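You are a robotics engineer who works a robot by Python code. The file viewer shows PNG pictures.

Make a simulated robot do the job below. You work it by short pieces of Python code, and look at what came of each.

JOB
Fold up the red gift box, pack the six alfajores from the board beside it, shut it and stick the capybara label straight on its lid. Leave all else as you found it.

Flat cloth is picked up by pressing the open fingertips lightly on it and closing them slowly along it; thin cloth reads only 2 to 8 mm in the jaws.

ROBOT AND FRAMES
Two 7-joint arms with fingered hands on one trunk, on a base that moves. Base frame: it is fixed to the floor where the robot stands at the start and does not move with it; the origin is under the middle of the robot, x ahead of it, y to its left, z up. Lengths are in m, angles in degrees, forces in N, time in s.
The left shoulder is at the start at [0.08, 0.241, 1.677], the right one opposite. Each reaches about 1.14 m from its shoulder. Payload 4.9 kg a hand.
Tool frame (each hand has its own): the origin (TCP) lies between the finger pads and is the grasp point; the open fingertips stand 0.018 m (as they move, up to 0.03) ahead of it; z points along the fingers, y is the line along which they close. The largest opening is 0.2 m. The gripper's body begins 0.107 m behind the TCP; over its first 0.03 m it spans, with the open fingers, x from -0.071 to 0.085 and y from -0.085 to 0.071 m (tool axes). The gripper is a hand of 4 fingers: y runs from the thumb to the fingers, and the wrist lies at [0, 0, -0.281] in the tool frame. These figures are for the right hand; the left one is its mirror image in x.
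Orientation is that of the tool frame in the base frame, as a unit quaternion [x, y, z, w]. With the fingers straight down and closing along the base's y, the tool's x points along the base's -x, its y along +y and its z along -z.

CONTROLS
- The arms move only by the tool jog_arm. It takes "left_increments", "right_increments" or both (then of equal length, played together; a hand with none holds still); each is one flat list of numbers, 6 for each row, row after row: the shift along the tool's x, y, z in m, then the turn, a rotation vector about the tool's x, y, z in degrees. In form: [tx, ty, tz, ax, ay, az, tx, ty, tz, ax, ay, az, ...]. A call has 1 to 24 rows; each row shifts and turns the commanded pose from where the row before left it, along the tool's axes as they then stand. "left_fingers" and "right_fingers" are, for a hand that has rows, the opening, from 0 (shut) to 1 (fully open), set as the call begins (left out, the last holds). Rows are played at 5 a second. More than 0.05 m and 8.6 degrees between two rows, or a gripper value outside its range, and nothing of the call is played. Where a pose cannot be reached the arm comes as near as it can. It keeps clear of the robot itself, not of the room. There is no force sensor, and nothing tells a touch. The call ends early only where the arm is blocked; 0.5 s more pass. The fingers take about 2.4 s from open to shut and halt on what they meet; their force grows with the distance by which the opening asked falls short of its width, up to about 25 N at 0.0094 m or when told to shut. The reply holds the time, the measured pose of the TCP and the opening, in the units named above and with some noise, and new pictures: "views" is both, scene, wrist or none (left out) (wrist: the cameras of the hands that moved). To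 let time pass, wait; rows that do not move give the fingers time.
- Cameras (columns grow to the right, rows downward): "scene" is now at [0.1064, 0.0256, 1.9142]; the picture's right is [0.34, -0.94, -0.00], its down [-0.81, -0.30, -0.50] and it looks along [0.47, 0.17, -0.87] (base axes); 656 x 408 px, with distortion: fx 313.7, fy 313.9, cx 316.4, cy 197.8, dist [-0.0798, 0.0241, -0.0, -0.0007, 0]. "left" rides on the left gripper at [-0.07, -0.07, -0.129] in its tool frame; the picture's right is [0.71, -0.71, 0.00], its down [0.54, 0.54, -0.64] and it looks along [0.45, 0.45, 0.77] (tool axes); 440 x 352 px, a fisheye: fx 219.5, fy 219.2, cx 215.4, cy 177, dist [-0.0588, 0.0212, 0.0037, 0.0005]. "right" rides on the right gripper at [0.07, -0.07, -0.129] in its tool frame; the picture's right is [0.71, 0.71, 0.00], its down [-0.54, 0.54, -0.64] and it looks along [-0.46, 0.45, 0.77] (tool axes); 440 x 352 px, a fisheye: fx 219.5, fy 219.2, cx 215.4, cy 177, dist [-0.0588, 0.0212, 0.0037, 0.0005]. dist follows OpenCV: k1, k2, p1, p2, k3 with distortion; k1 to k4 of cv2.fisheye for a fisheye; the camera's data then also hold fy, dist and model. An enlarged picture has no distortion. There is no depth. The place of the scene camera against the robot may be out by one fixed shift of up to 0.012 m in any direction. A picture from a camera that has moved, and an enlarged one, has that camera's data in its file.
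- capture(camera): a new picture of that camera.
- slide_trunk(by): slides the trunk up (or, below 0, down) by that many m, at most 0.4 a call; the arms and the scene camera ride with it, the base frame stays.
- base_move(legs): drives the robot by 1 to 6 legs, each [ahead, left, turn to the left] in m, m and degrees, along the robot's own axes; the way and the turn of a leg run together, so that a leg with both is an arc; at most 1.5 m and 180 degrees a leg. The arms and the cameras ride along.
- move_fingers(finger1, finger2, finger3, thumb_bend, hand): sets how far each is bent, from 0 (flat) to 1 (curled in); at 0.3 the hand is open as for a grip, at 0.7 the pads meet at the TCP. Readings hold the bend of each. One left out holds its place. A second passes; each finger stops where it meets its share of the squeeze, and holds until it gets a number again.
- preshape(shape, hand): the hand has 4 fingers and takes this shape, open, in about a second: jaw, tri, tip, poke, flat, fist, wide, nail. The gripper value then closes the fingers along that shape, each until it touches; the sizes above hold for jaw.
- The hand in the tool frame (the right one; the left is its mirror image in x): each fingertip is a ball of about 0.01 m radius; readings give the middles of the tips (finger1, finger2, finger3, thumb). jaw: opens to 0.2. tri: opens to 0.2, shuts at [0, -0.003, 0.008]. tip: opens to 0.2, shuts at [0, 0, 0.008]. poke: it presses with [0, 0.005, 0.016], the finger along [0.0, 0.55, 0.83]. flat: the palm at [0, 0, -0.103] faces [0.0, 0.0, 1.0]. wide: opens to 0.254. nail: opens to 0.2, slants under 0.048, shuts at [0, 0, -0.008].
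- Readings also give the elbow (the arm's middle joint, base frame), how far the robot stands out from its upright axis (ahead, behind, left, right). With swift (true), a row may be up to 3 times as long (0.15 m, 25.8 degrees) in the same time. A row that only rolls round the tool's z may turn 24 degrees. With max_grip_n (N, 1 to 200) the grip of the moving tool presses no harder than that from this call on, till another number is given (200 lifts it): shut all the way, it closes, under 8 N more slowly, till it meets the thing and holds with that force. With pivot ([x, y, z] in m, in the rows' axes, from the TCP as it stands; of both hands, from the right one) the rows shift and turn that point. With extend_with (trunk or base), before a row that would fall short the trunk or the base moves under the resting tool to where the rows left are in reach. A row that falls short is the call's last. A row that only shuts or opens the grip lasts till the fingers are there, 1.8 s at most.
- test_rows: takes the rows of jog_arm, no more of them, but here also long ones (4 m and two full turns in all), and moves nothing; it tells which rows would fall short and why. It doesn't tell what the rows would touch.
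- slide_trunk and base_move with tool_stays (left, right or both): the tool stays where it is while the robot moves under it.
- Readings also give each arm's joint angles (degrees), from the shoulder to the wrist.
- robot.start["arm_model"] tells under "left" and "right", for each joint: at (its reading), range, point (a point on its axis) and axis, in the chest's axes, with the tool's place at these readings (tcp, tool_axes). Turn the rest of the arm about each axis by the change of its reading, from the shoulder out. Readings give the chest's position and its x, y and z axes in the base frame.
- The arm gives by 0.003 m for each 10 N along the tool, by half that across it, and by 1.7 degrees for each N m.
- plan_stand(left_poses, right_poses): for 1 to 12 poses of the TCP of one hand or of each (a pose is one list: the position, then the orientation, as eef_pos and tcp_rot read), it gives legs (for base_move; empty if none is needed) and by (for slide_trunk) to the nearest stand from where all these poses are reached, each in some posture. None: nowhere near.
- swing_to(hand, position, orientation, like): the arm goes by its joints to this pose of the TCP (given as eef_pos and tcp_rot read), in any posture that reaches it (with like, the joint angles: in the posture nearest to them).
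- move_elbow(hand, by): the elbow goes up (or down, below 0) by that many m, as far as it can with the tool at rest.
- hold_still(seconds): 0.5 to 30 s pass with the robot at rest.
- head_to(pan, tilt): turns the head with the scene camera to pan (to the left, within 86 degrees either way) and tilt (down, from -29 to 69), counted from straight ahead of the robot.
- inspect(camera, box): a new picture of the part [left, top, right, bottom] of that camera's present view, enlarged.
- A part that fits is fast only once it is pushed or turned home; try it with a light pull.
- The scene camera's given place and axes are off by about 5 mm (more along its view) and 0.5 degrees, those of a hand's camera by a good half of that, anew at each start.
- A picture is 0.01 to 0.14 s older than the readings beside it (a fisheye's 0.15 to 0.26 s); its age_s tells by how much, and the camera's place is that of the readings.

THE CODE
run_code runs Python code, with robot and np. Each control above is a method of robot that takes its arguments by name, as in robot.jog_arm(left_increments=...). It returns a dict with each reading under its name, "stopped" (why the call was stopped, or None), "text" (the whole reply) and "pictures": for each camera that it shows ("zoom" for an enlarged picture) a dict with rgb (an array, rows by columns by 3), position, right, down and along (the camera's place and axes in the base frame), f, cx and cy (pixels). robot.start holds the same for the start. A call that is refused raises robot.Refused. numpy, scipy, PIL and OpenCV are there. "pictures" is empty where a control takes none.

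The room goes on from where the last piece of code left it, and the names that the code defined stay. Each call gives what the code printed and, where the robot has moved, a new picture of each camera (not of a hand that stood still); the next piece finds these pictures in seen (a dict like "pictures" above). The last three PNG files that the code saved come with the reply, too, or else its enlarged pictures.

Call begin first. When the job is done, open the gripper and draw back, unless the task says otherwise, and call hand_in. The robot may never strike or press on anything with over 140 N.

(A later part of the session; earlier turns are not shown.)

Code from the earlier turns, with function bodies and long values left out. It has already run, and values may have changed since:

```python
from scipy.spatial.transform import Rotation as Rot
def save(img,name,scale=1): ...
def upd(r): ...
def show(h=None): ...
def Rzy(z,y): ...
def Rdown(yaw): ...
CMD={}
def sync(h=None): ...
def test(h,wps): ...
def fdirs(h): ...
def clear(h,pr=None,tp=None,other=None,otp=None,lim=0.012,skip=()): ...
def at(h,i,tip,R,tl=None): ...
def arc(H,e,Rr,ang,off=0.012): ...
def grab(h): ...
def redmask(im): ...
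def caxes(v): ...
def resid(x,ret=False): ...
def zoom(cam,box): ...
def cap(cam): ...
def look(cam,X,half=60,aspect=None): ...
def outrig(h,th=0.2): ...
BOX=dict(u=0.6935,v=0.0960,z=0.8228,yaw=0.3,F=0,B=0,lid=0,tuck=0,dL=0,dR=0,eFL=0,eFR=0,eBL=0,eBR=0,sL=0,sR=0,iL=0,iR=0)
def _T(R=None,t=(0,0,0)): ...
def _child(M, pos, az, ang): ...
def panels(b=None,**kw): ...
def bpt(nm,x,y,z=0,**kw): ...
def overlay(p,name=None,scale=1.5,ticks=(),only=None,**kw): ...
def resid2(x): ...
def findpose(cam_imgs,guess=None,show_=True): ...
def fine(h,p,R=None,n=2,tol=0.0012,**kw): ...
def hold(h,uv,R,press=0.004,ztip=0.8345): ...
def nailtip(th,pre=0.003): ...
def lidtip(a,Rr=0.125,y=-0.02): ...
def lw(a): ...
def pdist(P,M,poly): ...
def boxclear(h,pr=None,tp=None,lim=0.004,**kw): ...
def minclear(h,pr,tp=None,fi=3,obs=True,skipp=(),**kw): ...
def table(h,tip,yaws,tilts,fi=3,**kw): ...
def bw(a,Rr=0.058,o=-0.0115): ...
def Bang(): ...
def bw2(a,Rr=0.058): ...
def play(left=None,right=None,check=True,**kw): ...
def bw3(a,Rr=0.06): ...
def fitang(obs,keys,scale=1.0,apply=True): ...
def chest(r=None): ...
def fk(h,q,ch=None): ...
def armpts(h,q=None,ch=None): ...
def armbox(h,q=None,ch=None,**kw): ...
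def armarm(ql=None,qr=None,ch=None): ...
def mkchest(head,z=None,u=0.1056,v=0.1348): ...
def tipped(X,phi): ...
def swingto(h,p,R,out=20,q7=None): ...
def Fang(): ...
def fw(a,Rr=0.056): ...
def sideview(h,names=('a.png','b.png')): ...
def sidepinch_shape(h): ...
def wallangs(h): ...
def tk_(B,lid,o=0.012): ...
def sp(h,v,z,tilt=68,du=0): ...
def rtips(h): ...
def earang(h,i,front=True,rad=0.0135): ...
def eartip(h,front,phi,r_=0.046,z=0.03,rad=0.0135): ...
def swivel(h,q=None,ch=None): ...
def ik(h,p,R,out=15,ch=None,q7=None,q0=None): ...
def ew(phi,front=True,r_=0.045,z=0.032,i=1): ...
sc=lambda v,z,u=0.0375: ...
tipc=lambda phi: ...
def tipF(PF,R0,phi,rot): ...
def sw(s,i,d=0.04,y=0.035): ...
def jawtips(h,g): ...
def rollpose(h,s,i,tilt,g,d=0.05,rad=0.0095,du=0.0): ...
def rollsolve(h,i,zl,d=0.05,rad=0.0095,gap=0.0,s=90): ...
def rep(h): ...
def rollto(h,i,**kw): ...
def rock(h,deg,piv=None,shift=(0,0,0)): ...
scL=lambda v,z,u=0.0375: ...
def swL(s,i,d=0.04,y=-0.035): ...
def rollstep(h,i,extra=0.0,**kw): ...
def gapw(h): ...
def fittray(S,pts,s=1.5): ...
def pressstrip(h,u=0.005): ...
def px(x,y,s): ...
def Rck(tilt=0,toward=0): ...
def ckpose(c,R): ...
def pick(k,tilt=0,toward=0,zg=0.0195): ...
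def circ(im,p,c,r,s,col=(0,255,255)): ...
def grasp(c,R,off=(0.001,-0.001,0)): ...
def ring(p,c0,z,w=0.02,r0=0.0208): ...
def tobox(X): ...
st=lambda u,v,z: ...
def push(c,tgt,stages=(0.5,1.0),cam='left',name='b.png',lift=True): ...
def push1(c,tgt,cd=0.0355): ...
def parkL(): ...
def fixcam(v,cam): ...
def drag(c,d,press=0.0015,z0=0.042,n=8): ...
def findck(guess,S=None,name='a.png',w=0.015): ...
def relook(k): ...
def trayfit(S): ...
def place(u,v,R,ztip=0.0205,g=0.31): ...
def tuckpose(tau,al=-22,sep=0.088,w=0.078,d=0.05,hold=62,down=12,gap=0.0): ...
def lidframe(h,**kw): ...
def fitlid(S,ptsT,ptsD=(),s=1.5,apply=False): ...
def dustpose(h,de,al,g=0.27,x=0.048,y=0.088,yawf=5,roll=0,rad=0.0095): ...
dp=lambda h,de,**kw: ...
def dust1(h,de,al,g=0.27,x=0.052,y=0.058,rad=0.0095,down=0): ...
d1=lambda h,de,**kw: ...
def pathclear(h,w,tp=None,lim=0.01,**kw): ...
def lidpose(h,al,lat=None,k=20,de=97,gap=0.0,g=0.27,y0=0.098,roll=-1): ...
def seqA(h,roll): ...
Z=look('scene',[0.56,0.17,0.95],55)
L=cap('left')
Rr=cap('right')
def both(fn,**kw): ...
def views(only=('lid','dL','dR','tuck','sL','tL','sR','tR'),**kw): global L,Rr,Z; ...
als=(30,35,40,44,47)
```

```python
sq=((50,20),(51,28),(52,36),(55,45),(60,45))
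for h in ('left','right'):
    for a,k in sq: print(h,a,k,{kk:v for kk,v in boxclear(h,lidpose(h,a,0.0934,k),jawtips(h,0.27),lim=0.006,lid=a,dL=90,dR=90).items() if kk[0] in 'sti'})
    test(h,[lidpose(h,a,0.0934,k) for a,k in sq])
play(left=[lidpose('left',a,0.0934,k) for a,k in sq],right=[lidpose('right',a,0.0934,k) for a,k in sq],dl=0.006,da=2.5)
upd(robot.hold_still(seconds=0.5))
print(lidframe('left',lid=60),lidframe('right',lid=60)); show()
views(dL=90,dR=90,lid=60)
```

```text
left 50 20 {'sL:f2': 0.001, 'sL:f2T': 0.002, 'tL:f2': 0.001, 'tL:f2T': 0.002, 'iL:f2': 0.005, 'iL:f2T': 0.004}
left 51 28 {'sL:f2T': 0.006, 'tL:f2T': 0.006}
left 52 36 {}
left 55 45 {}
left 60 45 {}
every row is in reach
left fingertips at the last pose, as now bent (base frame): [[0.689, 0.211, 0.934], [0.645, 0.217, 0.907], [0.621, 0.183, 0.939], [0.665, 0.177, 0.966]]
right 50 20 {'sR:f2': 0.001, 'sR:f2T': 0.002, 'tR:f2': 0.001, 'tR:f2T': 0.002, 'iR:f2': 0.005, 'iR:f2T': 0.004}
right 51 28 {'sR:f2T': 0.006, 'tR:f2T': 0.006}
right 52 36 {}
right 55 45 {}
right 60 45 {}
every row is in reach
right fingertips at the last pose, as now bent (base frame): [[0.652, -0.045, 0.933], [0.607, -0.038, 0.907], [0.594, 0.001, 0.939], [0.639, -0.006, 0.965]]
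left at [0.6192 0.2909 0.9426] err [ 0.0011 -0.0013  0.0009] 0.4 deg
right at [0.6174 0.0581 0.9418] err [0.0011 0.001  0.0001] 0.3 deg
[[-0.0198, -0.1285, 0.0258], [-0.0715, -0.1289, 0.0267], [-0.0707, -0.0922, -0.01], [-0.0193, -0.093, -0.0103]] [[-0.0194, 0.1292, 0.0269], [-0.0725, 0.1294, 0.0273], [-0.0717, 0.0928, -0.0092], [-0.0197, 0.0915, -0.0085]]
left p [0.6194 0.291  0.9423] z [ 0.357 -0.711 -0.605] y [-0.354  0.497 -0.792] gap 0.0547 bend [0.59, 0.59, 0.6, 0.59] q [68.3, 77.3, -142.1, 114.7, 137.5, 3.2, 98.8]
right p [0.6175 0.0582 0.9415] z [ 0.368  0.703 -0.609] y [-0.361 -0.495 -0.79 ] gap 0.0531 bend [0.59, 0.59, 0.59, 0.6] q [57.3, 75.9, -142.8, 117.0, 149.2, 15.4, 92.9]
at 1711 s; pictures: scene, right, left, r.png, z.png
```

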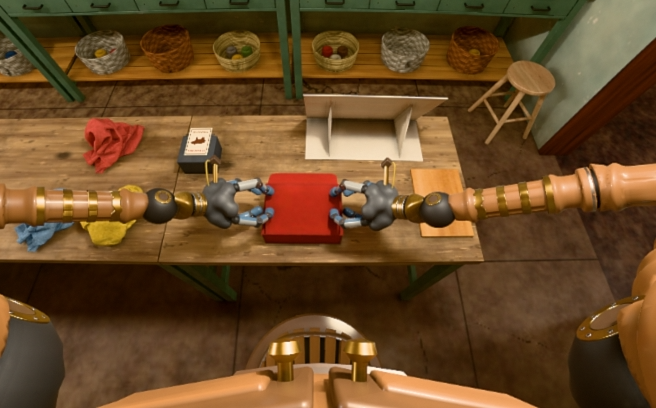

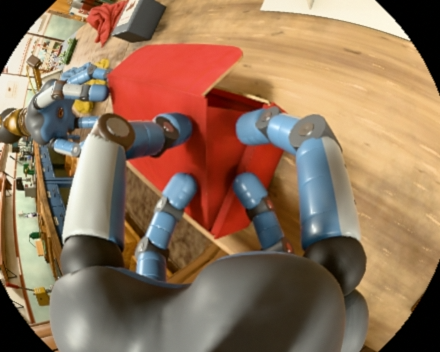

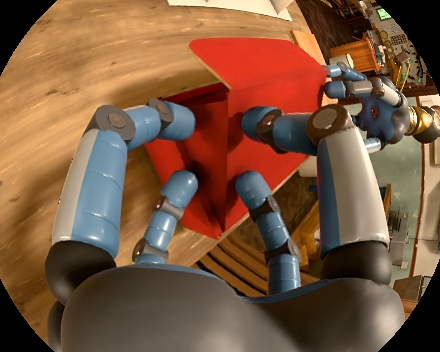

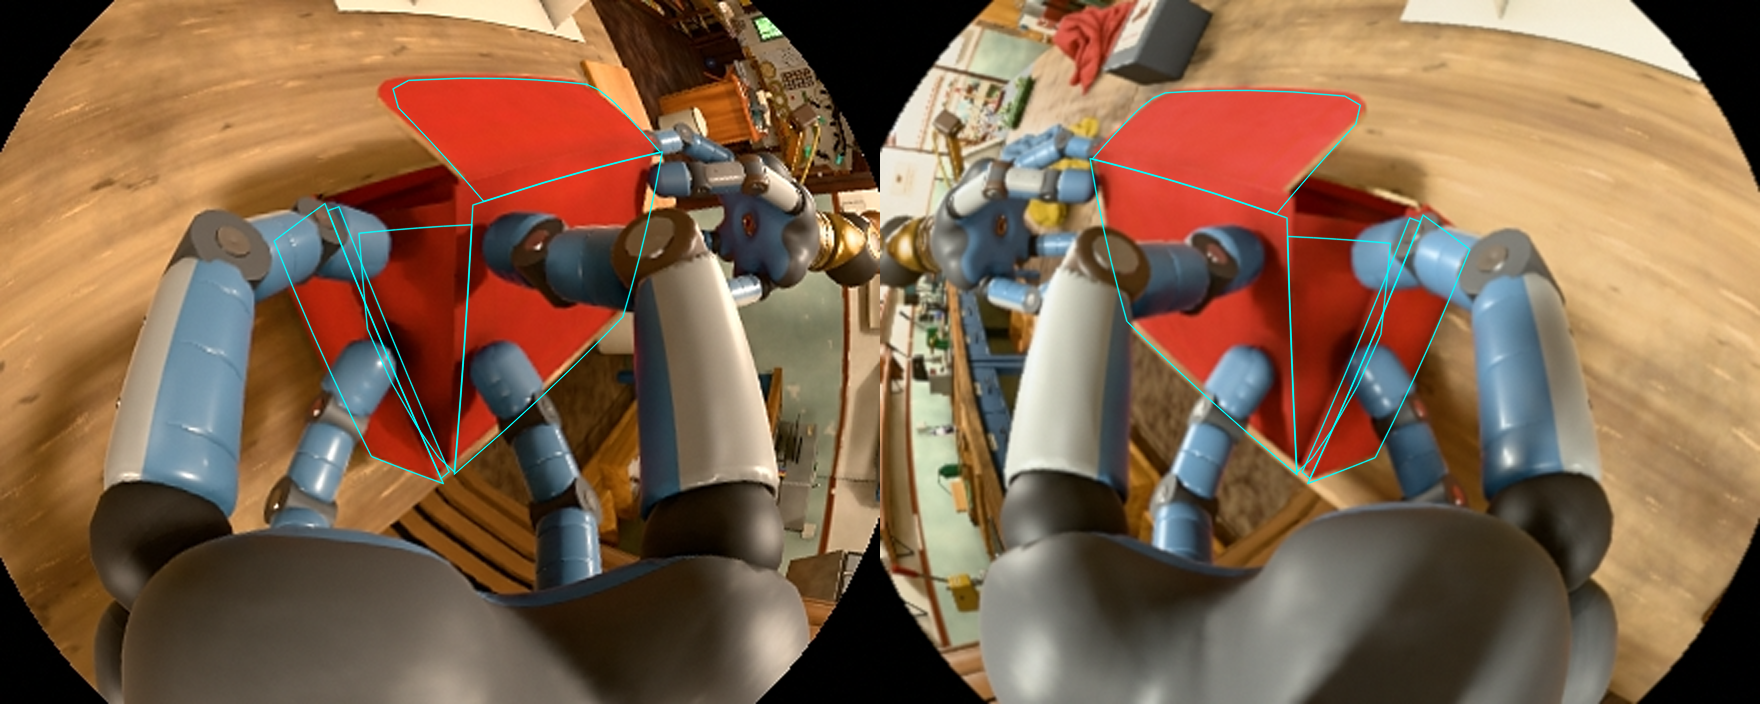

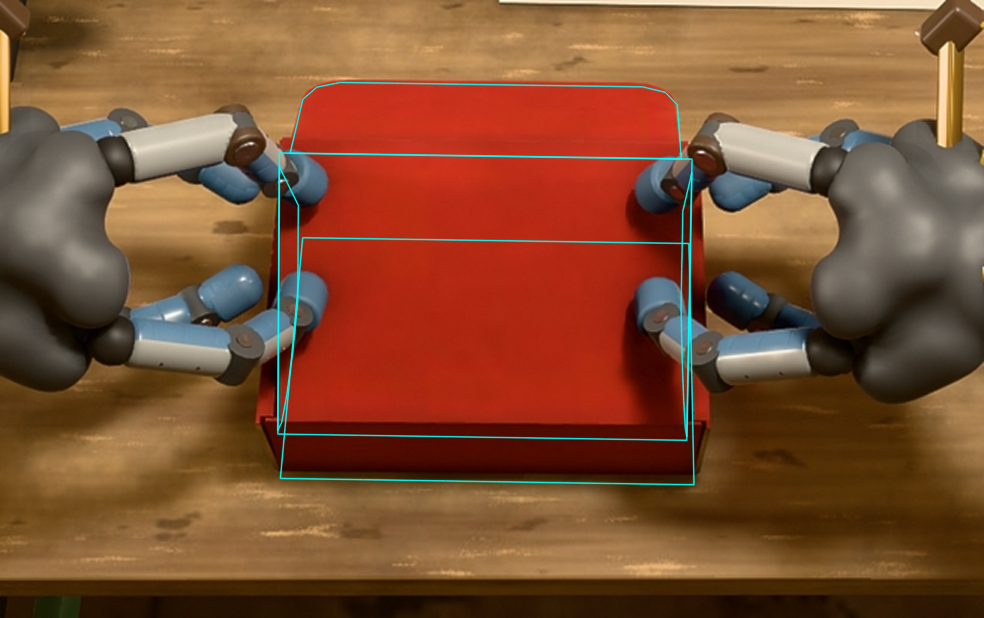

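```python
BOX.update(dL=90,dR=90,lid=62)
fitang([(Z,'lid',.145,.1055,690,143,1.5),(Z,'lid',.145,-.1055,281,138,1.5),(Z,'base',-.0745,-.1145,694,474,1.5),(Z,'base',-.0745,.1145,281,470,1.5),(L,'lid',.145,-.1055,453,181,2),(Rr,'lid',.145,.1055,1293-880,196,2),(L,'tuck',.062,-.094,380,88,2),(Rr,'tuck',.062,.094,1366-880,102,2),(L,'sL',.074,-.0745,303,196,2)],['lid','u','v','yaw','tuck'],apply=True)
print(lidframe('left'),lidframe('right'))
```

```text
{'lid': np.float64(60.4825), 'u': np.float64(0.6138), 'v': np.float64(0.1761), 'yaw': np.float64(-0.1346), 'tuck': np.float64(61.2783)} res mm [1.7 2.7 2.2 2.1 2.5 0.5 1.6 1.2 5.9]
[[-0.025, -0.1268, 0.0216], [-0.0768, -0.1275, 0.0229], [-0.0765, -0.0909, -0.0139], [-0.0251, -0.0914, -0.0147]] [[-0.0259, 0.1308, 0.0219], [-0.0791, 0.1308, 0.0227], [-0.0783, 0.0941, -0.0137], [-0.0264, 0.0931, -0.0134]]
at 1711 s; pictures: none, as the robot has not moved
```

```python
lp=lambda h,a,**k: lidpose(h,a,0.0925,45,y0=0.093,**{**dict(gap=0.003),**k})
for h in ('left','right'): print(lp(h,60.5)[0]-CMD[h][0]); test(h,[lp(h,a) for a in (64,68,60,50,42)])
als=(64,68)
play(left=[lp('left',a) for a in als],right=[lp('right',a) for a in als],dl=0.006,da=2.5)
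upd(robot.hold_still(seconds=1))
L=cap('left'); a_=overlay(L,None,scale=2,only=['lid','dL','tuck','sL','tL'],lid=68)
play(left=[lp('left',68,gap=0.035)],right=[lp('right',68,gap=0.035)],dl=0.006,da=2.5)
upd(robot.hold_still(seconds=1))
print(lidframe('left',lid=55),lidframe('right',lid=55)); show()
views(lid=55); save(a_,'a.png')
```

```text
[ 0.001   0.0006 -0.0007]
every row is in reach
left fingertips at the last pose, as now bent (base frame): [[0.671, 0.214, 0.967], [0.637, 0.218, 0.928], [0.606, 0.186, 0.953], [0.639, 0.181, 0.992]]
[ 0.0024  0.0024 -0.0007]
every row is in reach
right fingertips at the last pose, as now bent (base frame): [[0.636, -0.04, 0.967], [0.602, -0.035, 0.928], [0.581, 0.005, 0.952], [0.615, 0.002, 0.991]]
left at [0.6263 0.2916 0.9316] err [ 0.0017 -0.0011  0.0014] 0.8 deg
right at [0.6246 0.0601 0.9306] err [0.0005 0.0007 0.0004] 0.2 deg
left at [0.6124 0.2905 0.9602] err [ 0.     -0.0022  0.0004] 0.8 deg
right at [0.6124 0.0625 0.9605] err [0.0006 0.003  0.0007] 0.3 deg
[[-0.0267, -0.1265, 0.0176], [-0.0776, -0.1258, 0.008], [-0.0688, -0.0902, -0.0295], [-0.0181, -0.0911, -0.0176]] [[-0.0253, 0.1264, 0.0182], [-0.0772, 0.1272, 0.0064], [-0.0685, 0.0903, -0.0297], [-0.018, 0.0897, -0.0177]]
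left p [0.6126 0.2905 0.96  ] z [ 0.277 -0.712 -0.645] y [-0.463  0.49  -0.739] gap 0.0546 bend [0.59, 0.59, 0.59, 0.59] q [64.0, 83.1, -142.2, 116.8, 143.4, 1.3, 105.0]
right p [0.6126 0.0624 0.9604] z [ 0.272  0.704 -0.657] y [-0.464 -0.502 -0.73 ] gap 0.0544 bend [0.59, 0.59, 0.59, 0.59] q [50.6, 83.5, -143.5, 118.7, 148.7, 13.2, 107.7]
at 1716 s; pictures: scene, right, left, r.png, z.png, a.png
```

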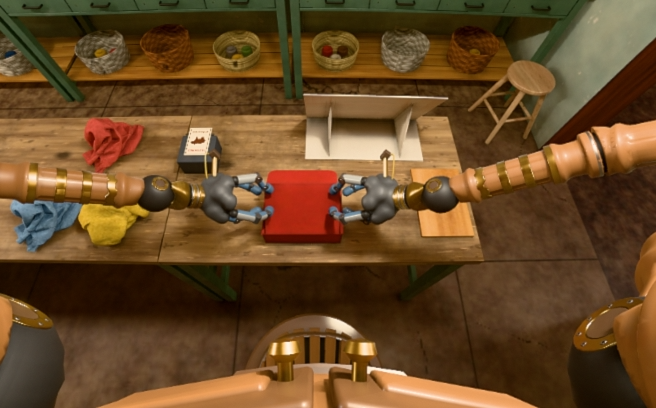

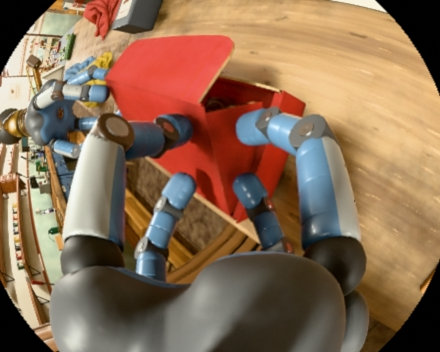

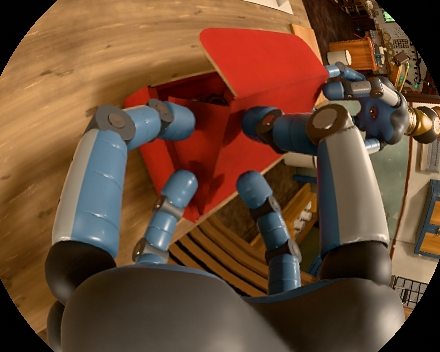

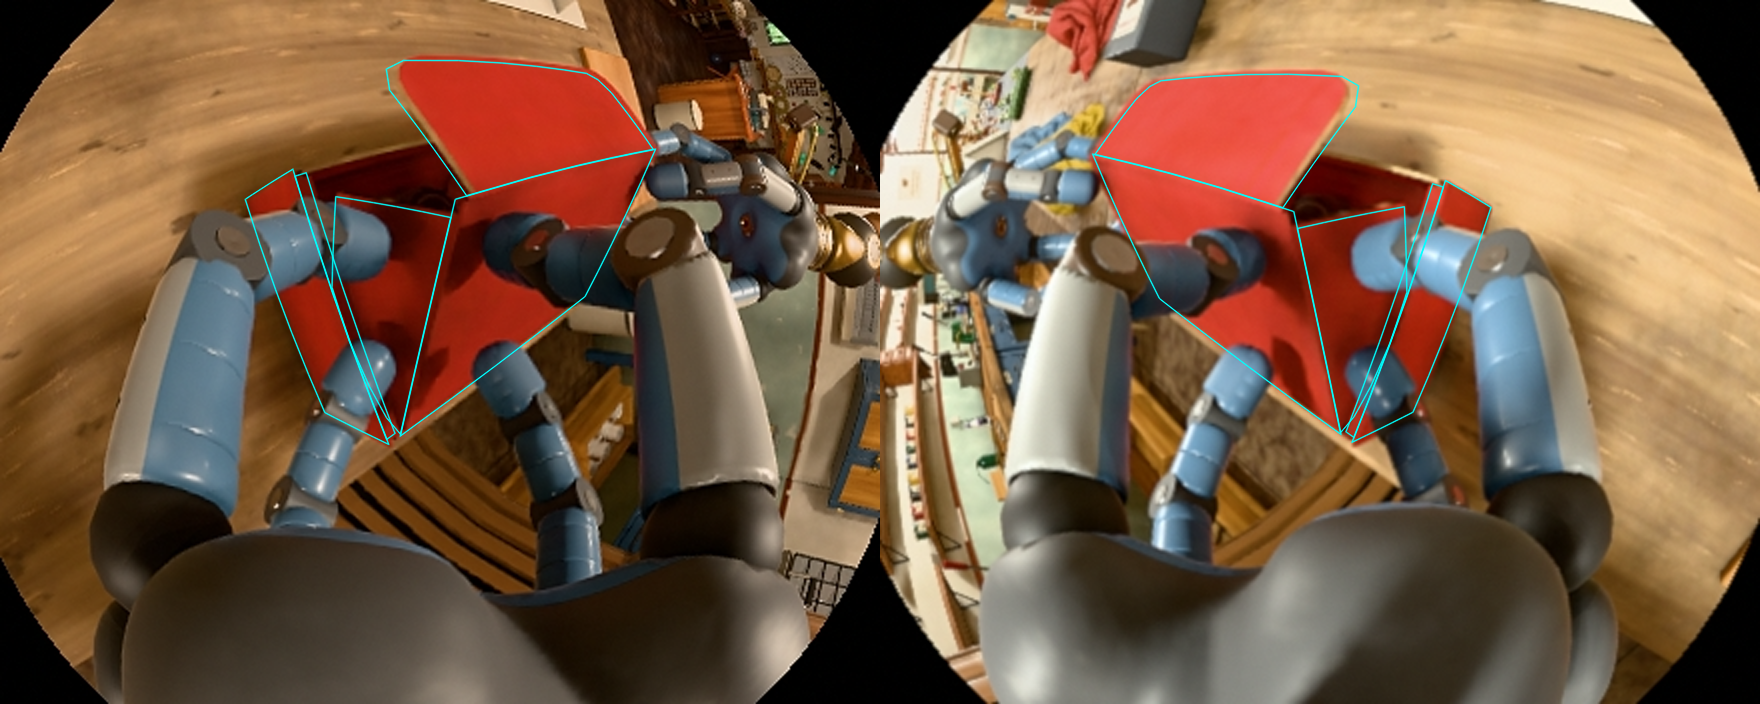

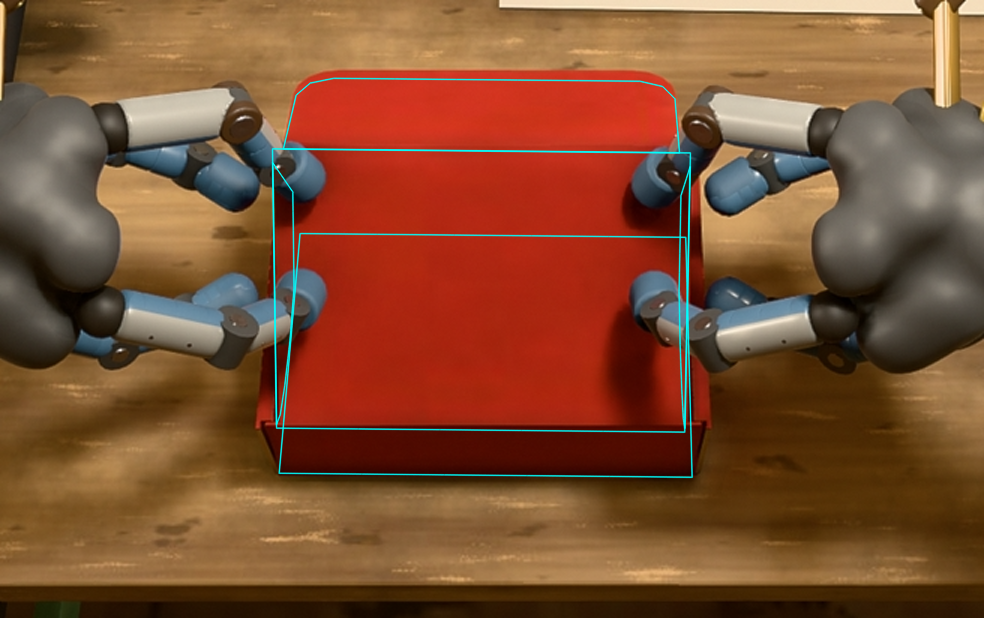

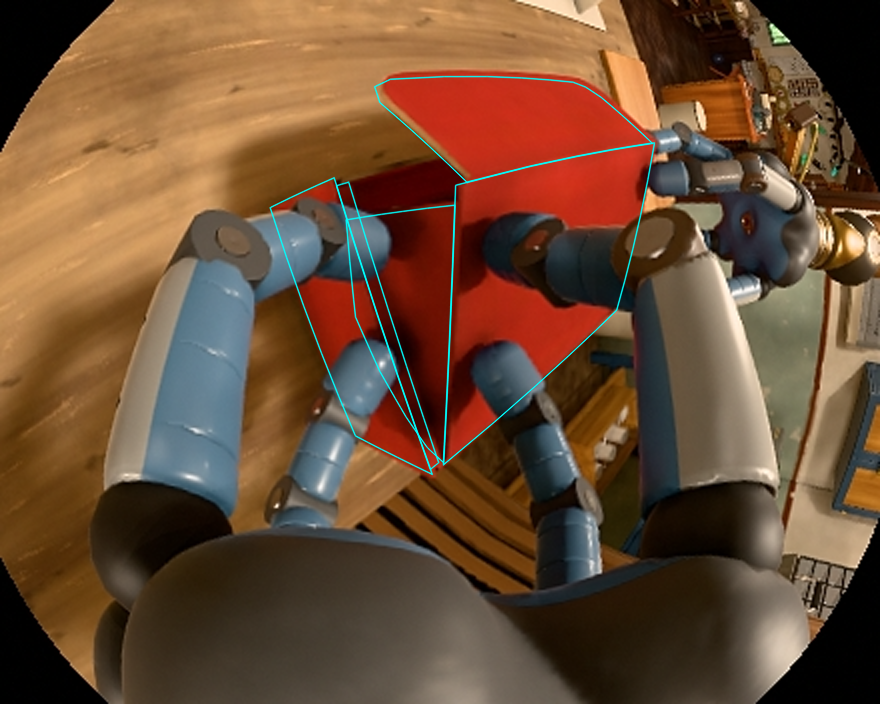

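```python
BOX.update(lid=54.5,tuck=56)
play(left=[lp('left',68,gap=0.055)],right=[lp('right',68,gap=0.055)],dl=0.006,da=2.5)
upd(robot.hold_still(seconds=1.5))
print(lidframe('left'),lidframe('right'))
views()
```

```text
left at [0.6059 0.2887 0.9785] err [ 0.0012 -0.0041  0.0003] 0.8 deg
right at [0.6046 0.0613 0.978 ] err [ 0.0005  0.0018 -0.0002] 0.3 deg
[[-0.0215, -0.1248, -0.0], [-0.0723, -0.1241, -0.0101], [-0.0632, -0.0885, -0.0474], [-0.0126, -0.0893, -0.0352]] [[-0.022, 0.1274, 0.0004], [-0.0738, 0.1283, -0.0119], [-0.0647, 0.0913, -0.0478], [-0.0143, 0.0908, -0.0354]]
at 1719 s; pictures: scene, right, left, r.png, z.png
```

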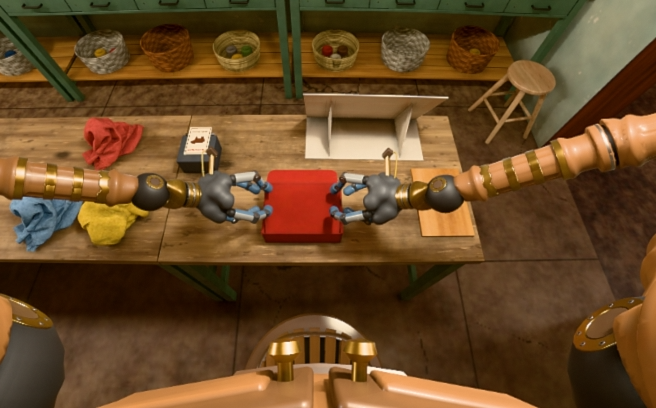

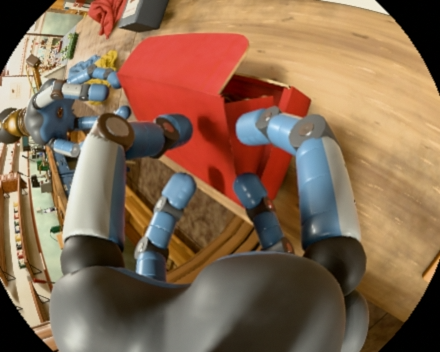

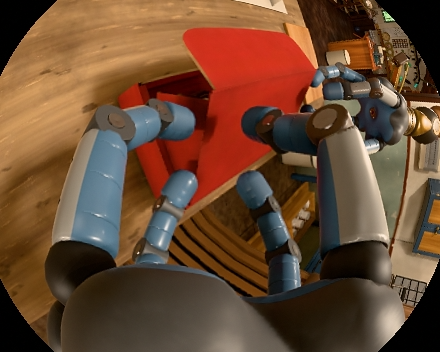

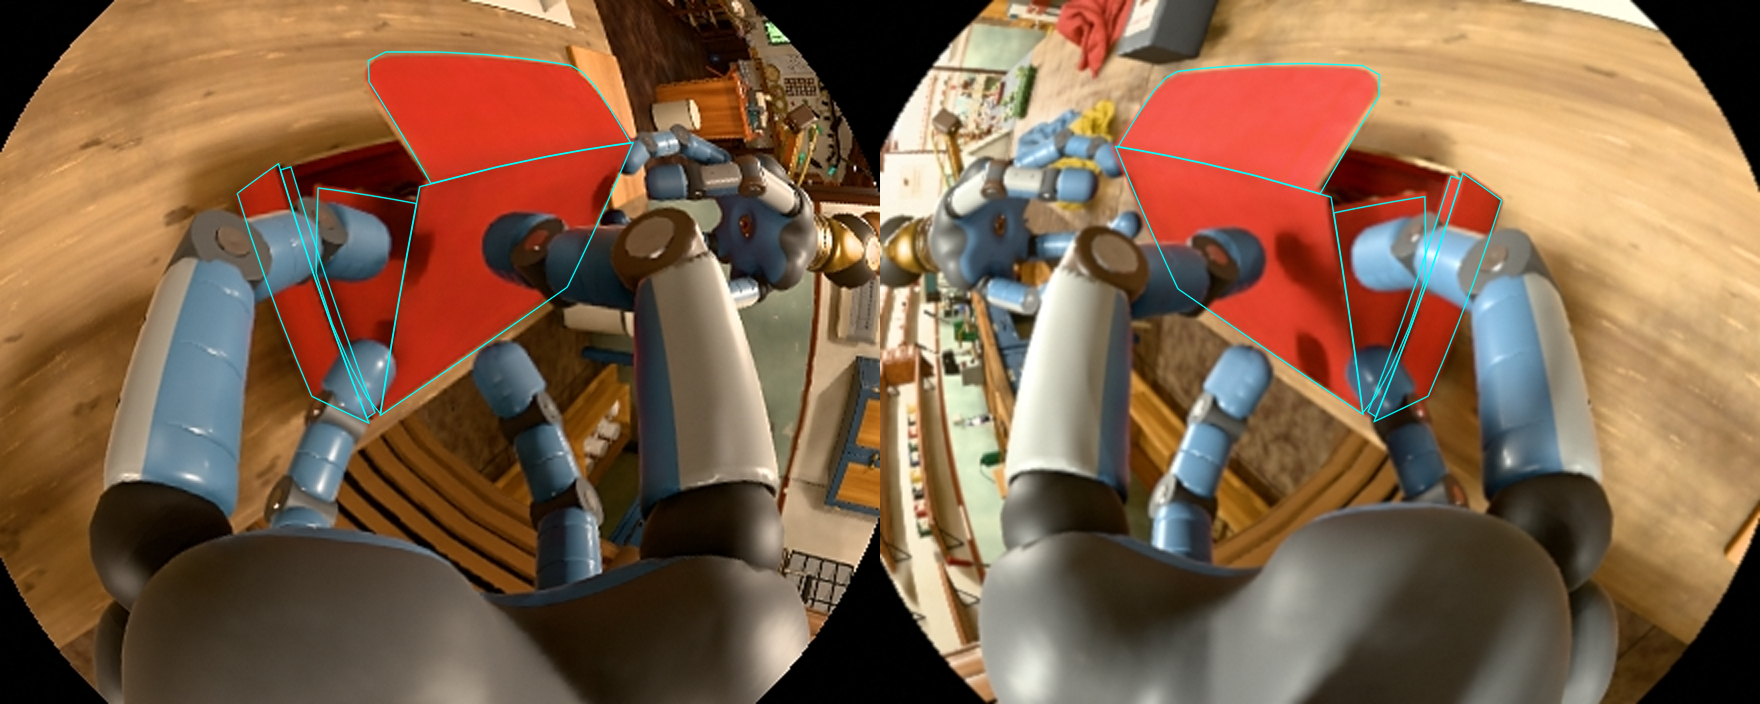

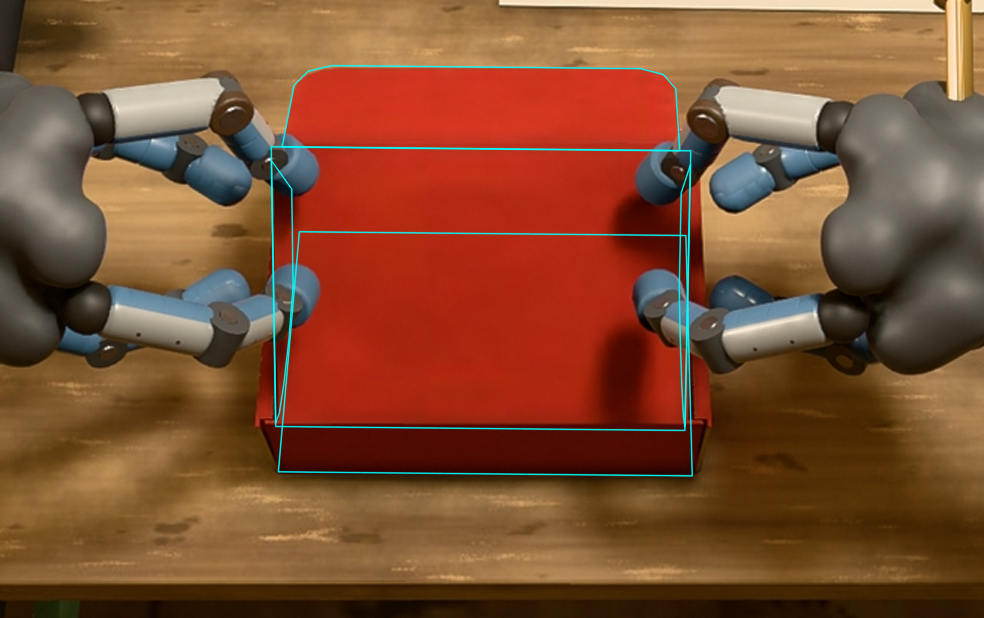

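```python
GT=0.43
def tpose(al,tau,d=0.04,gap=0.0,r=0.012,g=GT,lat=0.0,back=0.0):
    M=panels(lid=al)['lid'][0]; O=M[:3,3]; ex,ey,en=M[:3,0],M[:3,1],M[:3,2]
    sep=(0.01+0.1*g)*np.sqrt(2); t=np.radians(tau)
    Pf=np.array([0.145+d*np.cos(t)+r*np.sin(t),d*np.sin(t)-r*np.cos(t)])
    dn=Pf[1]+0.013+gap; e2=np.array([np.sqrt(sep**2-dn**2),dn])/sep; mid=Pf-e2*sep/2
    e=ex*e2[0]+en*e2[1]; z=-ex*e2[1]+en*e2[0]
    R=Rzy(z,(-e-ey))   # like Rdown(135)
    return (O+ex*mid[0]+en*mid[1]+ey*lat-z*(0.008+back),R)
tp=jawtips('right',GT)
for al,tau in ((55,56),(58,70),(58,90),(58,106),(63,106),(68,106),(68,85)):
    pr=tpose(al,tau); print(al,tau,pr[0].round(3),pr[1].as_matrix()[:,2].round(2),pr[1].as_matrix()[:,1].round(2),boxclear('right',pr,tp,lim=0.005,lid=al,tuck=tau),clear('right',pr,tp,other=(np.array([0.5,0.5,1.2]),Rdown(0))))
# left backstop
for zl in ([0.66,0,-0.75],[0.66,-0.35,-0.66],[0.7,-0.5,-0.5]):
    z=np.array(zl)/np.linalg.norm(zl); Rb=Rzy(z,np.cross(z,[0,1,0])*0+np.array([-1,-1,0.]))
    e=np.array([1,0,0.]); e=e-z*(e@z); e/=np.linalg.norm(e); side=np.cross(z,e); Rb=Rzy(z,-e+side*np.sign(-side[1]))
    tl=Rb.apply(jawtips('left',0.0)); pb=bpt('base',-0.0745-0.012,0,0.04)-np.array([tl[:,0].max(),tl[:,1].mean(),tl[:,2].mean()])
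    print(zl,pb.round(3),boxclear('left',(pb,Rb),jawtips('left',0),lim=0.008),clear('left',(pb,Rb),jawtips('left',0),other=tpose(55,56),otp=tp),ik('left',pb,Rb,40))
```

```text
55 56 [0.66  0.176 0.981] [ 0.07 -0.   -1.  ] [-0.7   0.71 -0.05] {'lid:f1T': 0.002, 'lid:f2T': 0.002, 'tuck:thT': 0.0, 'tuck:f3T': 0.0} {}
58 70 [0.664 0.176 0.969] [-0.1   0.   -0.99] [-0.7   0.71  0.07] {'lid:f1T': 0.001, 'lid:f2T': 0.001, 'tuck:thT': 0.0, 'tuck:f3T': 0.0} {}
58 90 [0.658 0.176 0.961] [-0.22  0.   -0.98] [-0.69  0.71  0.15] {'lid:f1T': 0.002, 'lid:f2T': 0.002, 'tuck:thT': 0.001, 'tuck:f3T': 0.001} {}
58 106 [0.65  0.176 0.954] [-0.25  0.   -0.97] [-0.68  0.71  0.18] {'lid:f1T': 0.002, 'lid:f2T': 0.002, 'tuck:thT': 0.0, 'tuck:f3T': 0.0} {}
63 106 [0.654 0.176 0.944] [-0.33  0.   -0.94] [-0.67  0.71  0.24] {'lid:f1T': 0.002, 'lid:f2T': 0.002, 'tuck:thT': 0.001, 'tuck:f3T': 0.0} {}
68 106 [0.658 0.176 0.934] [-0.41  0.   -0.91] [-0.64  0.71  0.29] {'lid:f1T': 0.002, 'lid:f2T': 0.002, 'tuck:thT': 0.001, 'tuck:f3T': 0.001} {}
68 85 [0.67  0.176 0.941] [-0.36  0.   -0.93] [-0.66  0.71  0.26] {'lid:f1T': 0.002, 'lid:f2T': 0.002, 'tuck:thT': 0.001, 'tuck:f3T': 0.001} {}
[0.66, 0, -0.75] [0.517 0.176 0.867] {'B:f3': 0.001, 'B:thT': 0.0, 'B:th': 0.001, 'B:f3T': 0.0, 'lid:f3': 0.002, 'lid:th': 0.002} {} (array([  53.1366,   41.8565, -145.    ,  120.1036,  -18.2662,  -90.4982,  -35.927 ]), np.float64(0.0003156818099283154), np.float64(0.12455608907978397))
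[0.66, -0.35, -0.66] [0.517 0.179 0.866] {'B:f3': 0.001, 'B:thT': 0.0, 'B:th': 0.001, 'B:f3T': 0.0, 'lid:f3': 0.002} {} (array([-87.1047, -42.4891,  20.1604, 121.3982, -27.8982, -49.1708, -35.4596]), np.float64(5.376732802723395e-13), np.float64(5.783759697938912e-11))
[0.7, -0.5, -0.5] [0.517 0.18  0.865] {'B:f3': 0.002, 'B:thT': 0.0, 'B:th': 0.002, 'B:f3T': 0.0, 'lid:f3': 0.003} {} (array([-72.3974, -43.2255,  15.2398, 115.8481, -41.1371, -25.1618, -19.1163]), np.float64(4.405719201786505e-14), np.float64(7.515098655305079e-12))
at 1719 s; pictures: none, as the robot has not moved
```

```python
def stoppose(zl,y=0.07,zz=0.04,roll=0,gap=0.001):
    z=np.array(zl)/np.linalg.norm(zl)
    e=np.array([1,0,0.]); e=e-z*(e@z); e/=np.linalg.norm(e); side=np.cross(z,e); side*=np.sign(-side[1])
    Rb=Rzy(z,-e+side)*Rot.from_rotvec([0,0,np.radians(roll)])
    tl=Rb.apply(jawtips('left',0.0)); return (bpt('base',-0.0745-0.0115-gap,y,zz)-np.array([tl[:,0].max(),tl[:,1].mean(),tl[:,2].mean()]),Rb)
show('left')
up=(CMD['left'][0]+[0,0.05,0.02],None)
for zl in ([0.62,-0.6,-0.5],[0.62,-0.7,-0.35],[0.62,-0.45,-0.65]):
  for roll in (0,90,-90):
    pb=stoppose(zl,roll=roll); pre=(pb[0]+[-0.03,0.08,0.05],pb[1])
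    print(zl,roll,'y',pb[1].as_matrix()[:,1].round(2),'cam',pb[1].apply([-0.07,-0.07,-0.129]).round(3),boxclear('left',pb,jawtips('left',0),lim=0.004),clear('left',pb,jawtips('left',0),other=tpose(55,56),otp=tp))
    test('left',[up,pre,pb])
```

```text
left p [0.606  0.2887 0.9782] z [ 0.277 -0.712 -0.645] y [-0.463  0.49  -0.739] gap 0.0546 bend [0.59, 0.59, 0.59, 0.59] q [64.2, 85.8, -142.3, 120.1, 144.0, 2.6, 105.7]
[0.62, -0.6, -0.5] 0 y [-0.55 -0.79  0.26] cam [-0.08   0.141 -0.011] {'B:f3': 0.001, 'B:thT': 0.001, 'B:th': 0.001, 'B:f3T': 0.001, 'eBL:th': 0.003, 'lid:f3': 0.001} {}
left hand would fall short: row 2, 3 (row 2: joint 3, 7 at its end (1 is at the shoulder); short by 0.051 m and 39.0 degrees; another posture of the arm reaches the last pose; with extend_with the robot looks for a place from which the rows are in reach)
left fingertips at the last pose, as now bent (base frame): [[0.532, 0.176, 0.831], [0.527, 0.143, 0.87], [0.571, 0.163, 0.892], [0.575, 0.196, 0.851]]
[0.62, -0.6, -0.5] 90 y [-0.55  0.11 -0.82] cam [-0.003  0.125  0.104] {'B:f1': 0.001, 'B:f1T': 0.001, 'B:thT': 0.001, 'B:th': 0.001, 'eBL:f1': 0.003, 'lid:th': 0.001} {}
left hand would fall short: row 2, 3 (row 2: joint 3 at its end (1 is at the shoulder); short by 0.078 m and 15.0 degrees; another posture of the arm reaches the last pose; with extend_with the robot looks for a place from which the rows are in reach)
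left fingertips at the last pose, as now bent (base frame): [[0.575, 0.195, 0.852], [0.532, 0.176, 0.83], [0.527, 0.144, 0.871], [0.571, 0.163, 0.892]]
[0.62, -0.6, -0.5] -90 y [ 0.55 -0.11  0.82] cam [-0.158  0.03   0.025] {'B:f2': 0.001, 'B:f3': 0.001, 'B:f2T': 0.001, 'B:f3T': 0.001, 'eBL:f3': 0.003, 'lid:f2': 0.001} {}
left hand would fall short: row 2, 3 (row 2: joint 1, 3 at its end (1 is at the shoulder); short by 0.051 m and 54.0 degrees; another posture of the arm reaches the last pose; with extend_with the robot looks for a place from which the rows are in reach)
left fingertips at the last pose, as now bent (base frame): [[0.527, 0.144, 0.871], [0.571, 0.162, 0.891], [0.575, 0.196, 0.851], [0.531, 0.177, 0.83]]
[0.62, -0.7, -0.35] 0 y [-0.55 -0.71  0.44] cam [-0.08   0.135 -0.043] {'B:f3': 0.001, 'B:thT': 0.001, 'B:th': 0.001, 'B:f3T': 0.001, 'eBL:th': 0.003, 'lid:f3': 0.001} {'table:f1': 0.009}
left hand would fall short: row 2, 3 (row 2: joint 1, 3 at its end (1 is at the shoulder); short by 0.042 m and 33.0 degrees; another posture of the arm reaches the last pose; with extend_with the robot looks for a place from which the rows are in reach)
left fingertips at the last pose, as now bent (base frame): [[0.531, 0.17, 0.831], [0.528, 0.146, 0.877], [0.572, 0.17, 0.892], [0.575, 0.193, 0.845]]
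[0.62, -0.7, -0.35] 90 y [-0.55 -0.08 -0.83] cam [-0.003  0.145  0.073] {'B:f1': 0.001, 'B:f1T': 0.001, 'B:thT': 0.001, 'B:th': 0.001, 'eBL:f1': 0.003, 'lid:th': 0.001} {'table:f2': 0.009}
left hand would fall short: row 2, 3 (row 2: joint 1, 3 at its end (1 is at the shoulder); short by 0.046 m and 11.0 degrees; another posture of the arm reaches the last pose; with extend_with the robot looks for a place from which the rows are in reach)
left fingertips at the last pose, as now bent (base frame): [[0.574, 0.192, 0.845], [0.531, 0.169, 0.83], [0.527, 0.147, 0.877], [0.572, 0.17, 0.892]]
[0.62, -0.7, -0.35] -90 y [0.55 0.08 0.83] cam [-0.158  0.035  0.018] {'B:f2': 0.001, 'B:f3': 0.001, 'B:f2T': 0.001, 'B:f3T': 0.001, 'eBL:f3': 0.003, 'lid:f2': 0.001} {'table:th': 0.009}
left hand would fall short: row 2, 3 (row 2: joint 1, 3 at its end (1 is at the shoulder); short by 0.063 m and 66.0 degrees; another posture of the arm reaches the last pose; with extend_with the robot looks for a place from which the rows are in reach)
left fingertips at the last pose, as now bent (base frame): [[0.528, 0.147, 0.877], [0.572, 0.169, 0.892], [0.575, 0.193, 0.845], [0.53, 0.17, 0.83]]
[0.62, -0.45, -0.65] 0 y [-0.56 -0.83  0.04] cam [-0.08   0.139  0.027] {'B:f3': 0.001, 'B:thT': 0.001, 'B:th': 0.001, 'B:f3T': 0.001, 'eBL:th': 0.004, 'lid:f3': 0.001} {}
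left hand would fall short: row 2, 3 (row 2: joint 3, 5 at its end (1 is at the shoulder); short by 0.078 m and 54.0 degrees; another posture of the arm reaches the last pose; with extend_with the robot looks for a place from which the rows are in reach)
left fingertips at the last pose, as now bent (base frame): [[0.533, 0.184, 0.834], [0.527, 0.142, 0.862], [0.57, 0.155, 0.889], [0.576, 0.197, 0.859]]
[0.62, -0.45, -0.65] 90 y [-0.56  0.33 -0.76] cam [-0.002  0.093  0.134] {'B:f1': 0.001, 'B:f1T': 0.001, 'B:thT': 0.001, 'B:th': 0.001, 'eBL:f1': 0.004, 'lid:th': 0.001} {}
left hand would fall short: row 2, 3 (row 2: joint 3, 5 at its end (1 is at the shoulder); short by 0.086 m and 16.0 degrees; another posture of the arm reaches the last pose; with extend_with the robot looks for a place from which the rows are in reach)
left fingertips at the last pose, as now bent (base frame): [[0.575, 0.197, 0.859], [0.533, 0.184, 0.832], [0.526, 0.142, 0.863], [0.57, 0.155, 0.889]]
[0.62, -0.45, -0.65] -90 y [ 0.56 -0.33  0.76] cam [-0.158  0.023  0.033] {'B:f2': 0.001, 'B:f3': 0.001, 'B:f2T': 0.001, 'B:f3T': 0.001, 'eBL:f3': 0.004, 'lid:f2': 0.001} {}
left hand would fall short: row 2, 3 (row 2: joint 1, 3 at its end (1 is at the shoulder); short by 0.038 m and 43.0 degrees; another posture of the arm reaches the last pose; with extend_with the robot looks for a place from which the rows are in reach)
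left fingertips at the last pose, as now bent (base frame): [[0.527, 0.143, 0.863], [0.57, 0.154, 0.889], [0.575, 0.197, 0.859], [0.532, 0.185, 0.833]]
at 1719 s; pictures: scene
```

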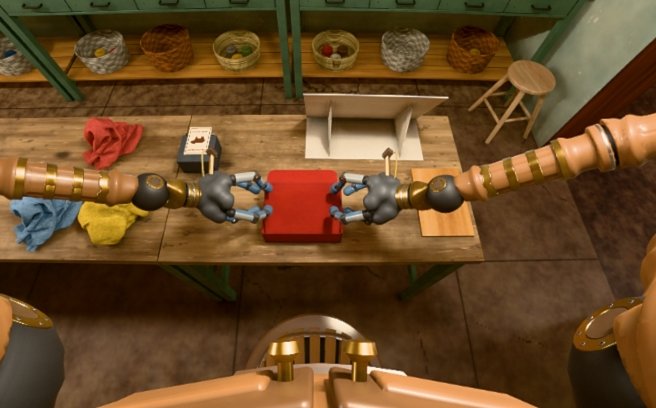

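```python
play(left=[(CMD['left'][0]+[0.03,0.06,0.03],None)],right=[(CMD['right'][0]+[0.03,-0.06,0.03],None)])
r=robot.base_move(legs=[[-0.12,0,0]]); upd(r); print(r['text'][:900]); upd(robot.hold_still(seconds=1)); sync(); show()
up=(CMD['left'][0]+[0,0.02,0.0],None)
for zl in ([0.62,-0.6,-0.5],[0.62,-0.45,-0.65]):
  for y in (0.07,0.03):
    pb=stoppose(zl,y=y,roll=90); pre=(pb[0]+[-0.03,0.08,0.05],pb[1])
    print(zl,y); test('left',[up,pre,pb])
```

```text
left at [0.6334 0.3513 1.0085] err [-0.0013 -0.0015  0.0003] 0.7 deg
right at [0.6342 0.0032 1.0062] err [ 0.      0.0037 -0.002 ] 0.3 deg
time: 1721.9
left_eef_pos: [0.5553, 0.2771, 1.0097]
left_tcp_rot: [-0.219, 0.88, -0.421, -0.007]
left_finger_gap: 0.0546
left_shape: jaw
left_bend: [0.59, 0.59, 0.59, 0.59]
left_fingertips: [[-0.036, -0.0007, 0.008], [-0.0004, 0.0368, 0.0094], [0.0368, -0.0001, 0.0077], [-0.0003, -0.0367, 0.0077]]
left_joint angles: [71.6, 87.3, -136.3, 117.1, 137.2, -9.4, 111.5]
left_elbow: [0.3367, 0.7519, 1.4626]
right_eef_pos: [0.5083, -0.0676, 1.0076]
right_tcp_rot: [0.844, -0.338, 0.052, -0.412]
right_finger_gap: 0.0543
right_shape: jaw
right_bend: [0.59, 0.59, 0.59, 0.59]
right_fingertips: [[0.0371, -0.0007, 0.0079], [-0.0001, 0.0374, 0.0075], [-0.0359, 0.0001, 0.0082], [-0.0002, -0.0367, 0.0077]]
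right_joint angles: [58.3, 89.7, -140.0, 120.4, 146.8, 4.1, 109.7]
right_elbow: [0.2496, -0.5133, 1.4779]
trunk travel left (down, up): [-0.532, 0.308]
robot x, y, heading: [0.001, 0.1389, -8.3]
stands o
left p [0.514  0.3507 1.0079] z [ 0.275 -0.711 -0.647] y [-0.464  0.491 -0.737] gap 0.0546 bend [0.59, 0.59, 0.59, 0.59] q [71.7, 87.3, -136.3, 117.2, 137.2, -9.4, 111.5]
right p [0.5143 0.0019 1.0066] z [ 0.27   0.705 -0.656] y [-0.464 -0.501 -0.73 ] gap 0.0543 bend [0.59, 0.59, 0.59, 0.59] q [58.3, 89.7, -140.0, 120.5, 146.7, 4.1, 109.7]
[0.62, -0.6, -0.5] 0.07
every row is in reach
left fingertips at the last pose, as now bent (base frame): [[0.573, 0.197, 0.853], [0.531, 0.178, 0.831], [0.525, 0.146, 0.872], [0.569, 0.165, 0.893]]
[0.62, -0.6, -0.5] 0.03
every row is in reach
left fingertips at the last pose, as now bent (base frame): [[0.568, 0.158, 0.853], [0.525, 0.139, 0.831], [0.52, 0.106, 0.872], [0.564, 0.125, 0.892]]
[0.62, -0.45, -0.65] 0.07
every row is in reach
left fingertips at the last pose, as now bent (base frame): [[0.574, 0.199, 0.86], [0.531, 0.186, 0.833], [0.525, 0.144, 0.864], [0.568, 0.157, 0.89]]
[0.62, -0.45, -0.65] 0.03
every row is in reach
left fingertips at the last pose, as now bent (base frame): [[0.568, 0.159, 0.86], [0.526, 0.147, 0.833], [0.519, 0.105, 0.864], [0.563, 0.117, 0.89]]
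at 1723 s; pictures: scene, right, left
```

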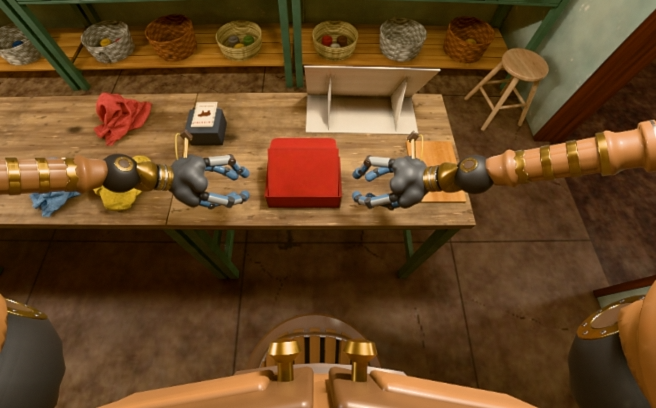

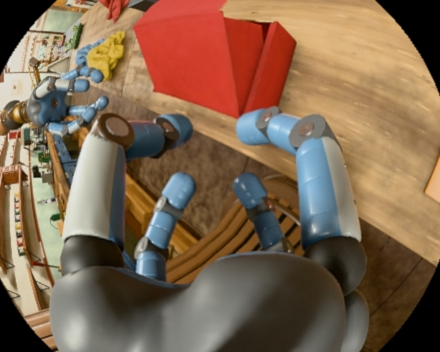

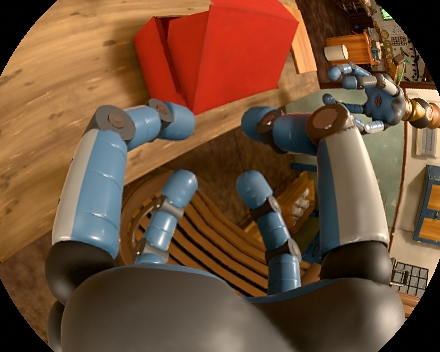

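```python
views(only=('lid','dL','dR','tuck','sL','tL','sR','tR','B'))
pb=stoppose([0.62,-0.45,-0.65],y=0.04,roll=90); pre=(pb[0]+[-0.03,0.08,0.05],pb[1])
p0=tpose(54.5,56,back=0.04)
wr=[(np.array([0.62,-0.02,1.04]),Rdown(-120)),(np.array([0.66,0.0,1.05]),Rdown(-170)),(np.array([0.66,0.1,1.05]),Rdown(135)),p0]
roll=[tpose(*a) for a in ((55,56),(58,70),(58,90),(58,106),(63,106),(68,106),(68,85))]
print(pathclear('right',wr,tp)); test('right',wr+roll)
wr2=[(np.array([0.62,-0.02,1.04]),Rdown(-100)),(np.array([0.66,0.0,1.05]),Rdown(-20)),(np.array([0.66,0.05,1.05]),Rdown(60)),(np.array([0.66,0.1,1.05]),Rdown(135)),p0]
print(pathclear('right',wr2,tp)); test('right',wr2+roll)
```

```text
{}
right hand would fall short: row 1, 2, 3, 4, 5, 6, 7, 8, 9, 10, 11 (row 1: joint 3, 5 at its end (1 is at the shoulder); short by 0.073 m and 34.0 degrees; another posture of the arm reaches the last pose; with extend_with the robot looks for a place from which the rows are in reach)
right fingertips at the last pose, as now bent (base frame): [[0.656, 0.06, 0.944], [0.663, 0.111, 0.944], [0.711, 0.104, 0.925], [0.703, 0.053, 0.925]]
{}
right hand would fall short: row 1, 2 (row 1: joint 3, 5 at its end (1 is at the shoulder); short by 0.071 m and 36.0 degrees; another posture of the arm reaches the last pose; with extend_with the robot looks for a place from which the rows are in reach)
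right fingertips at the last pose, as now bent (base frame): [[0.656, 0.06, 0.944], [0.663, 0.111, 0.944], [0.711, 0.104, 0.925], [0.703, 0.053, 0.925]]
at 1723 s; pictures: scene, r.png, z.png
```

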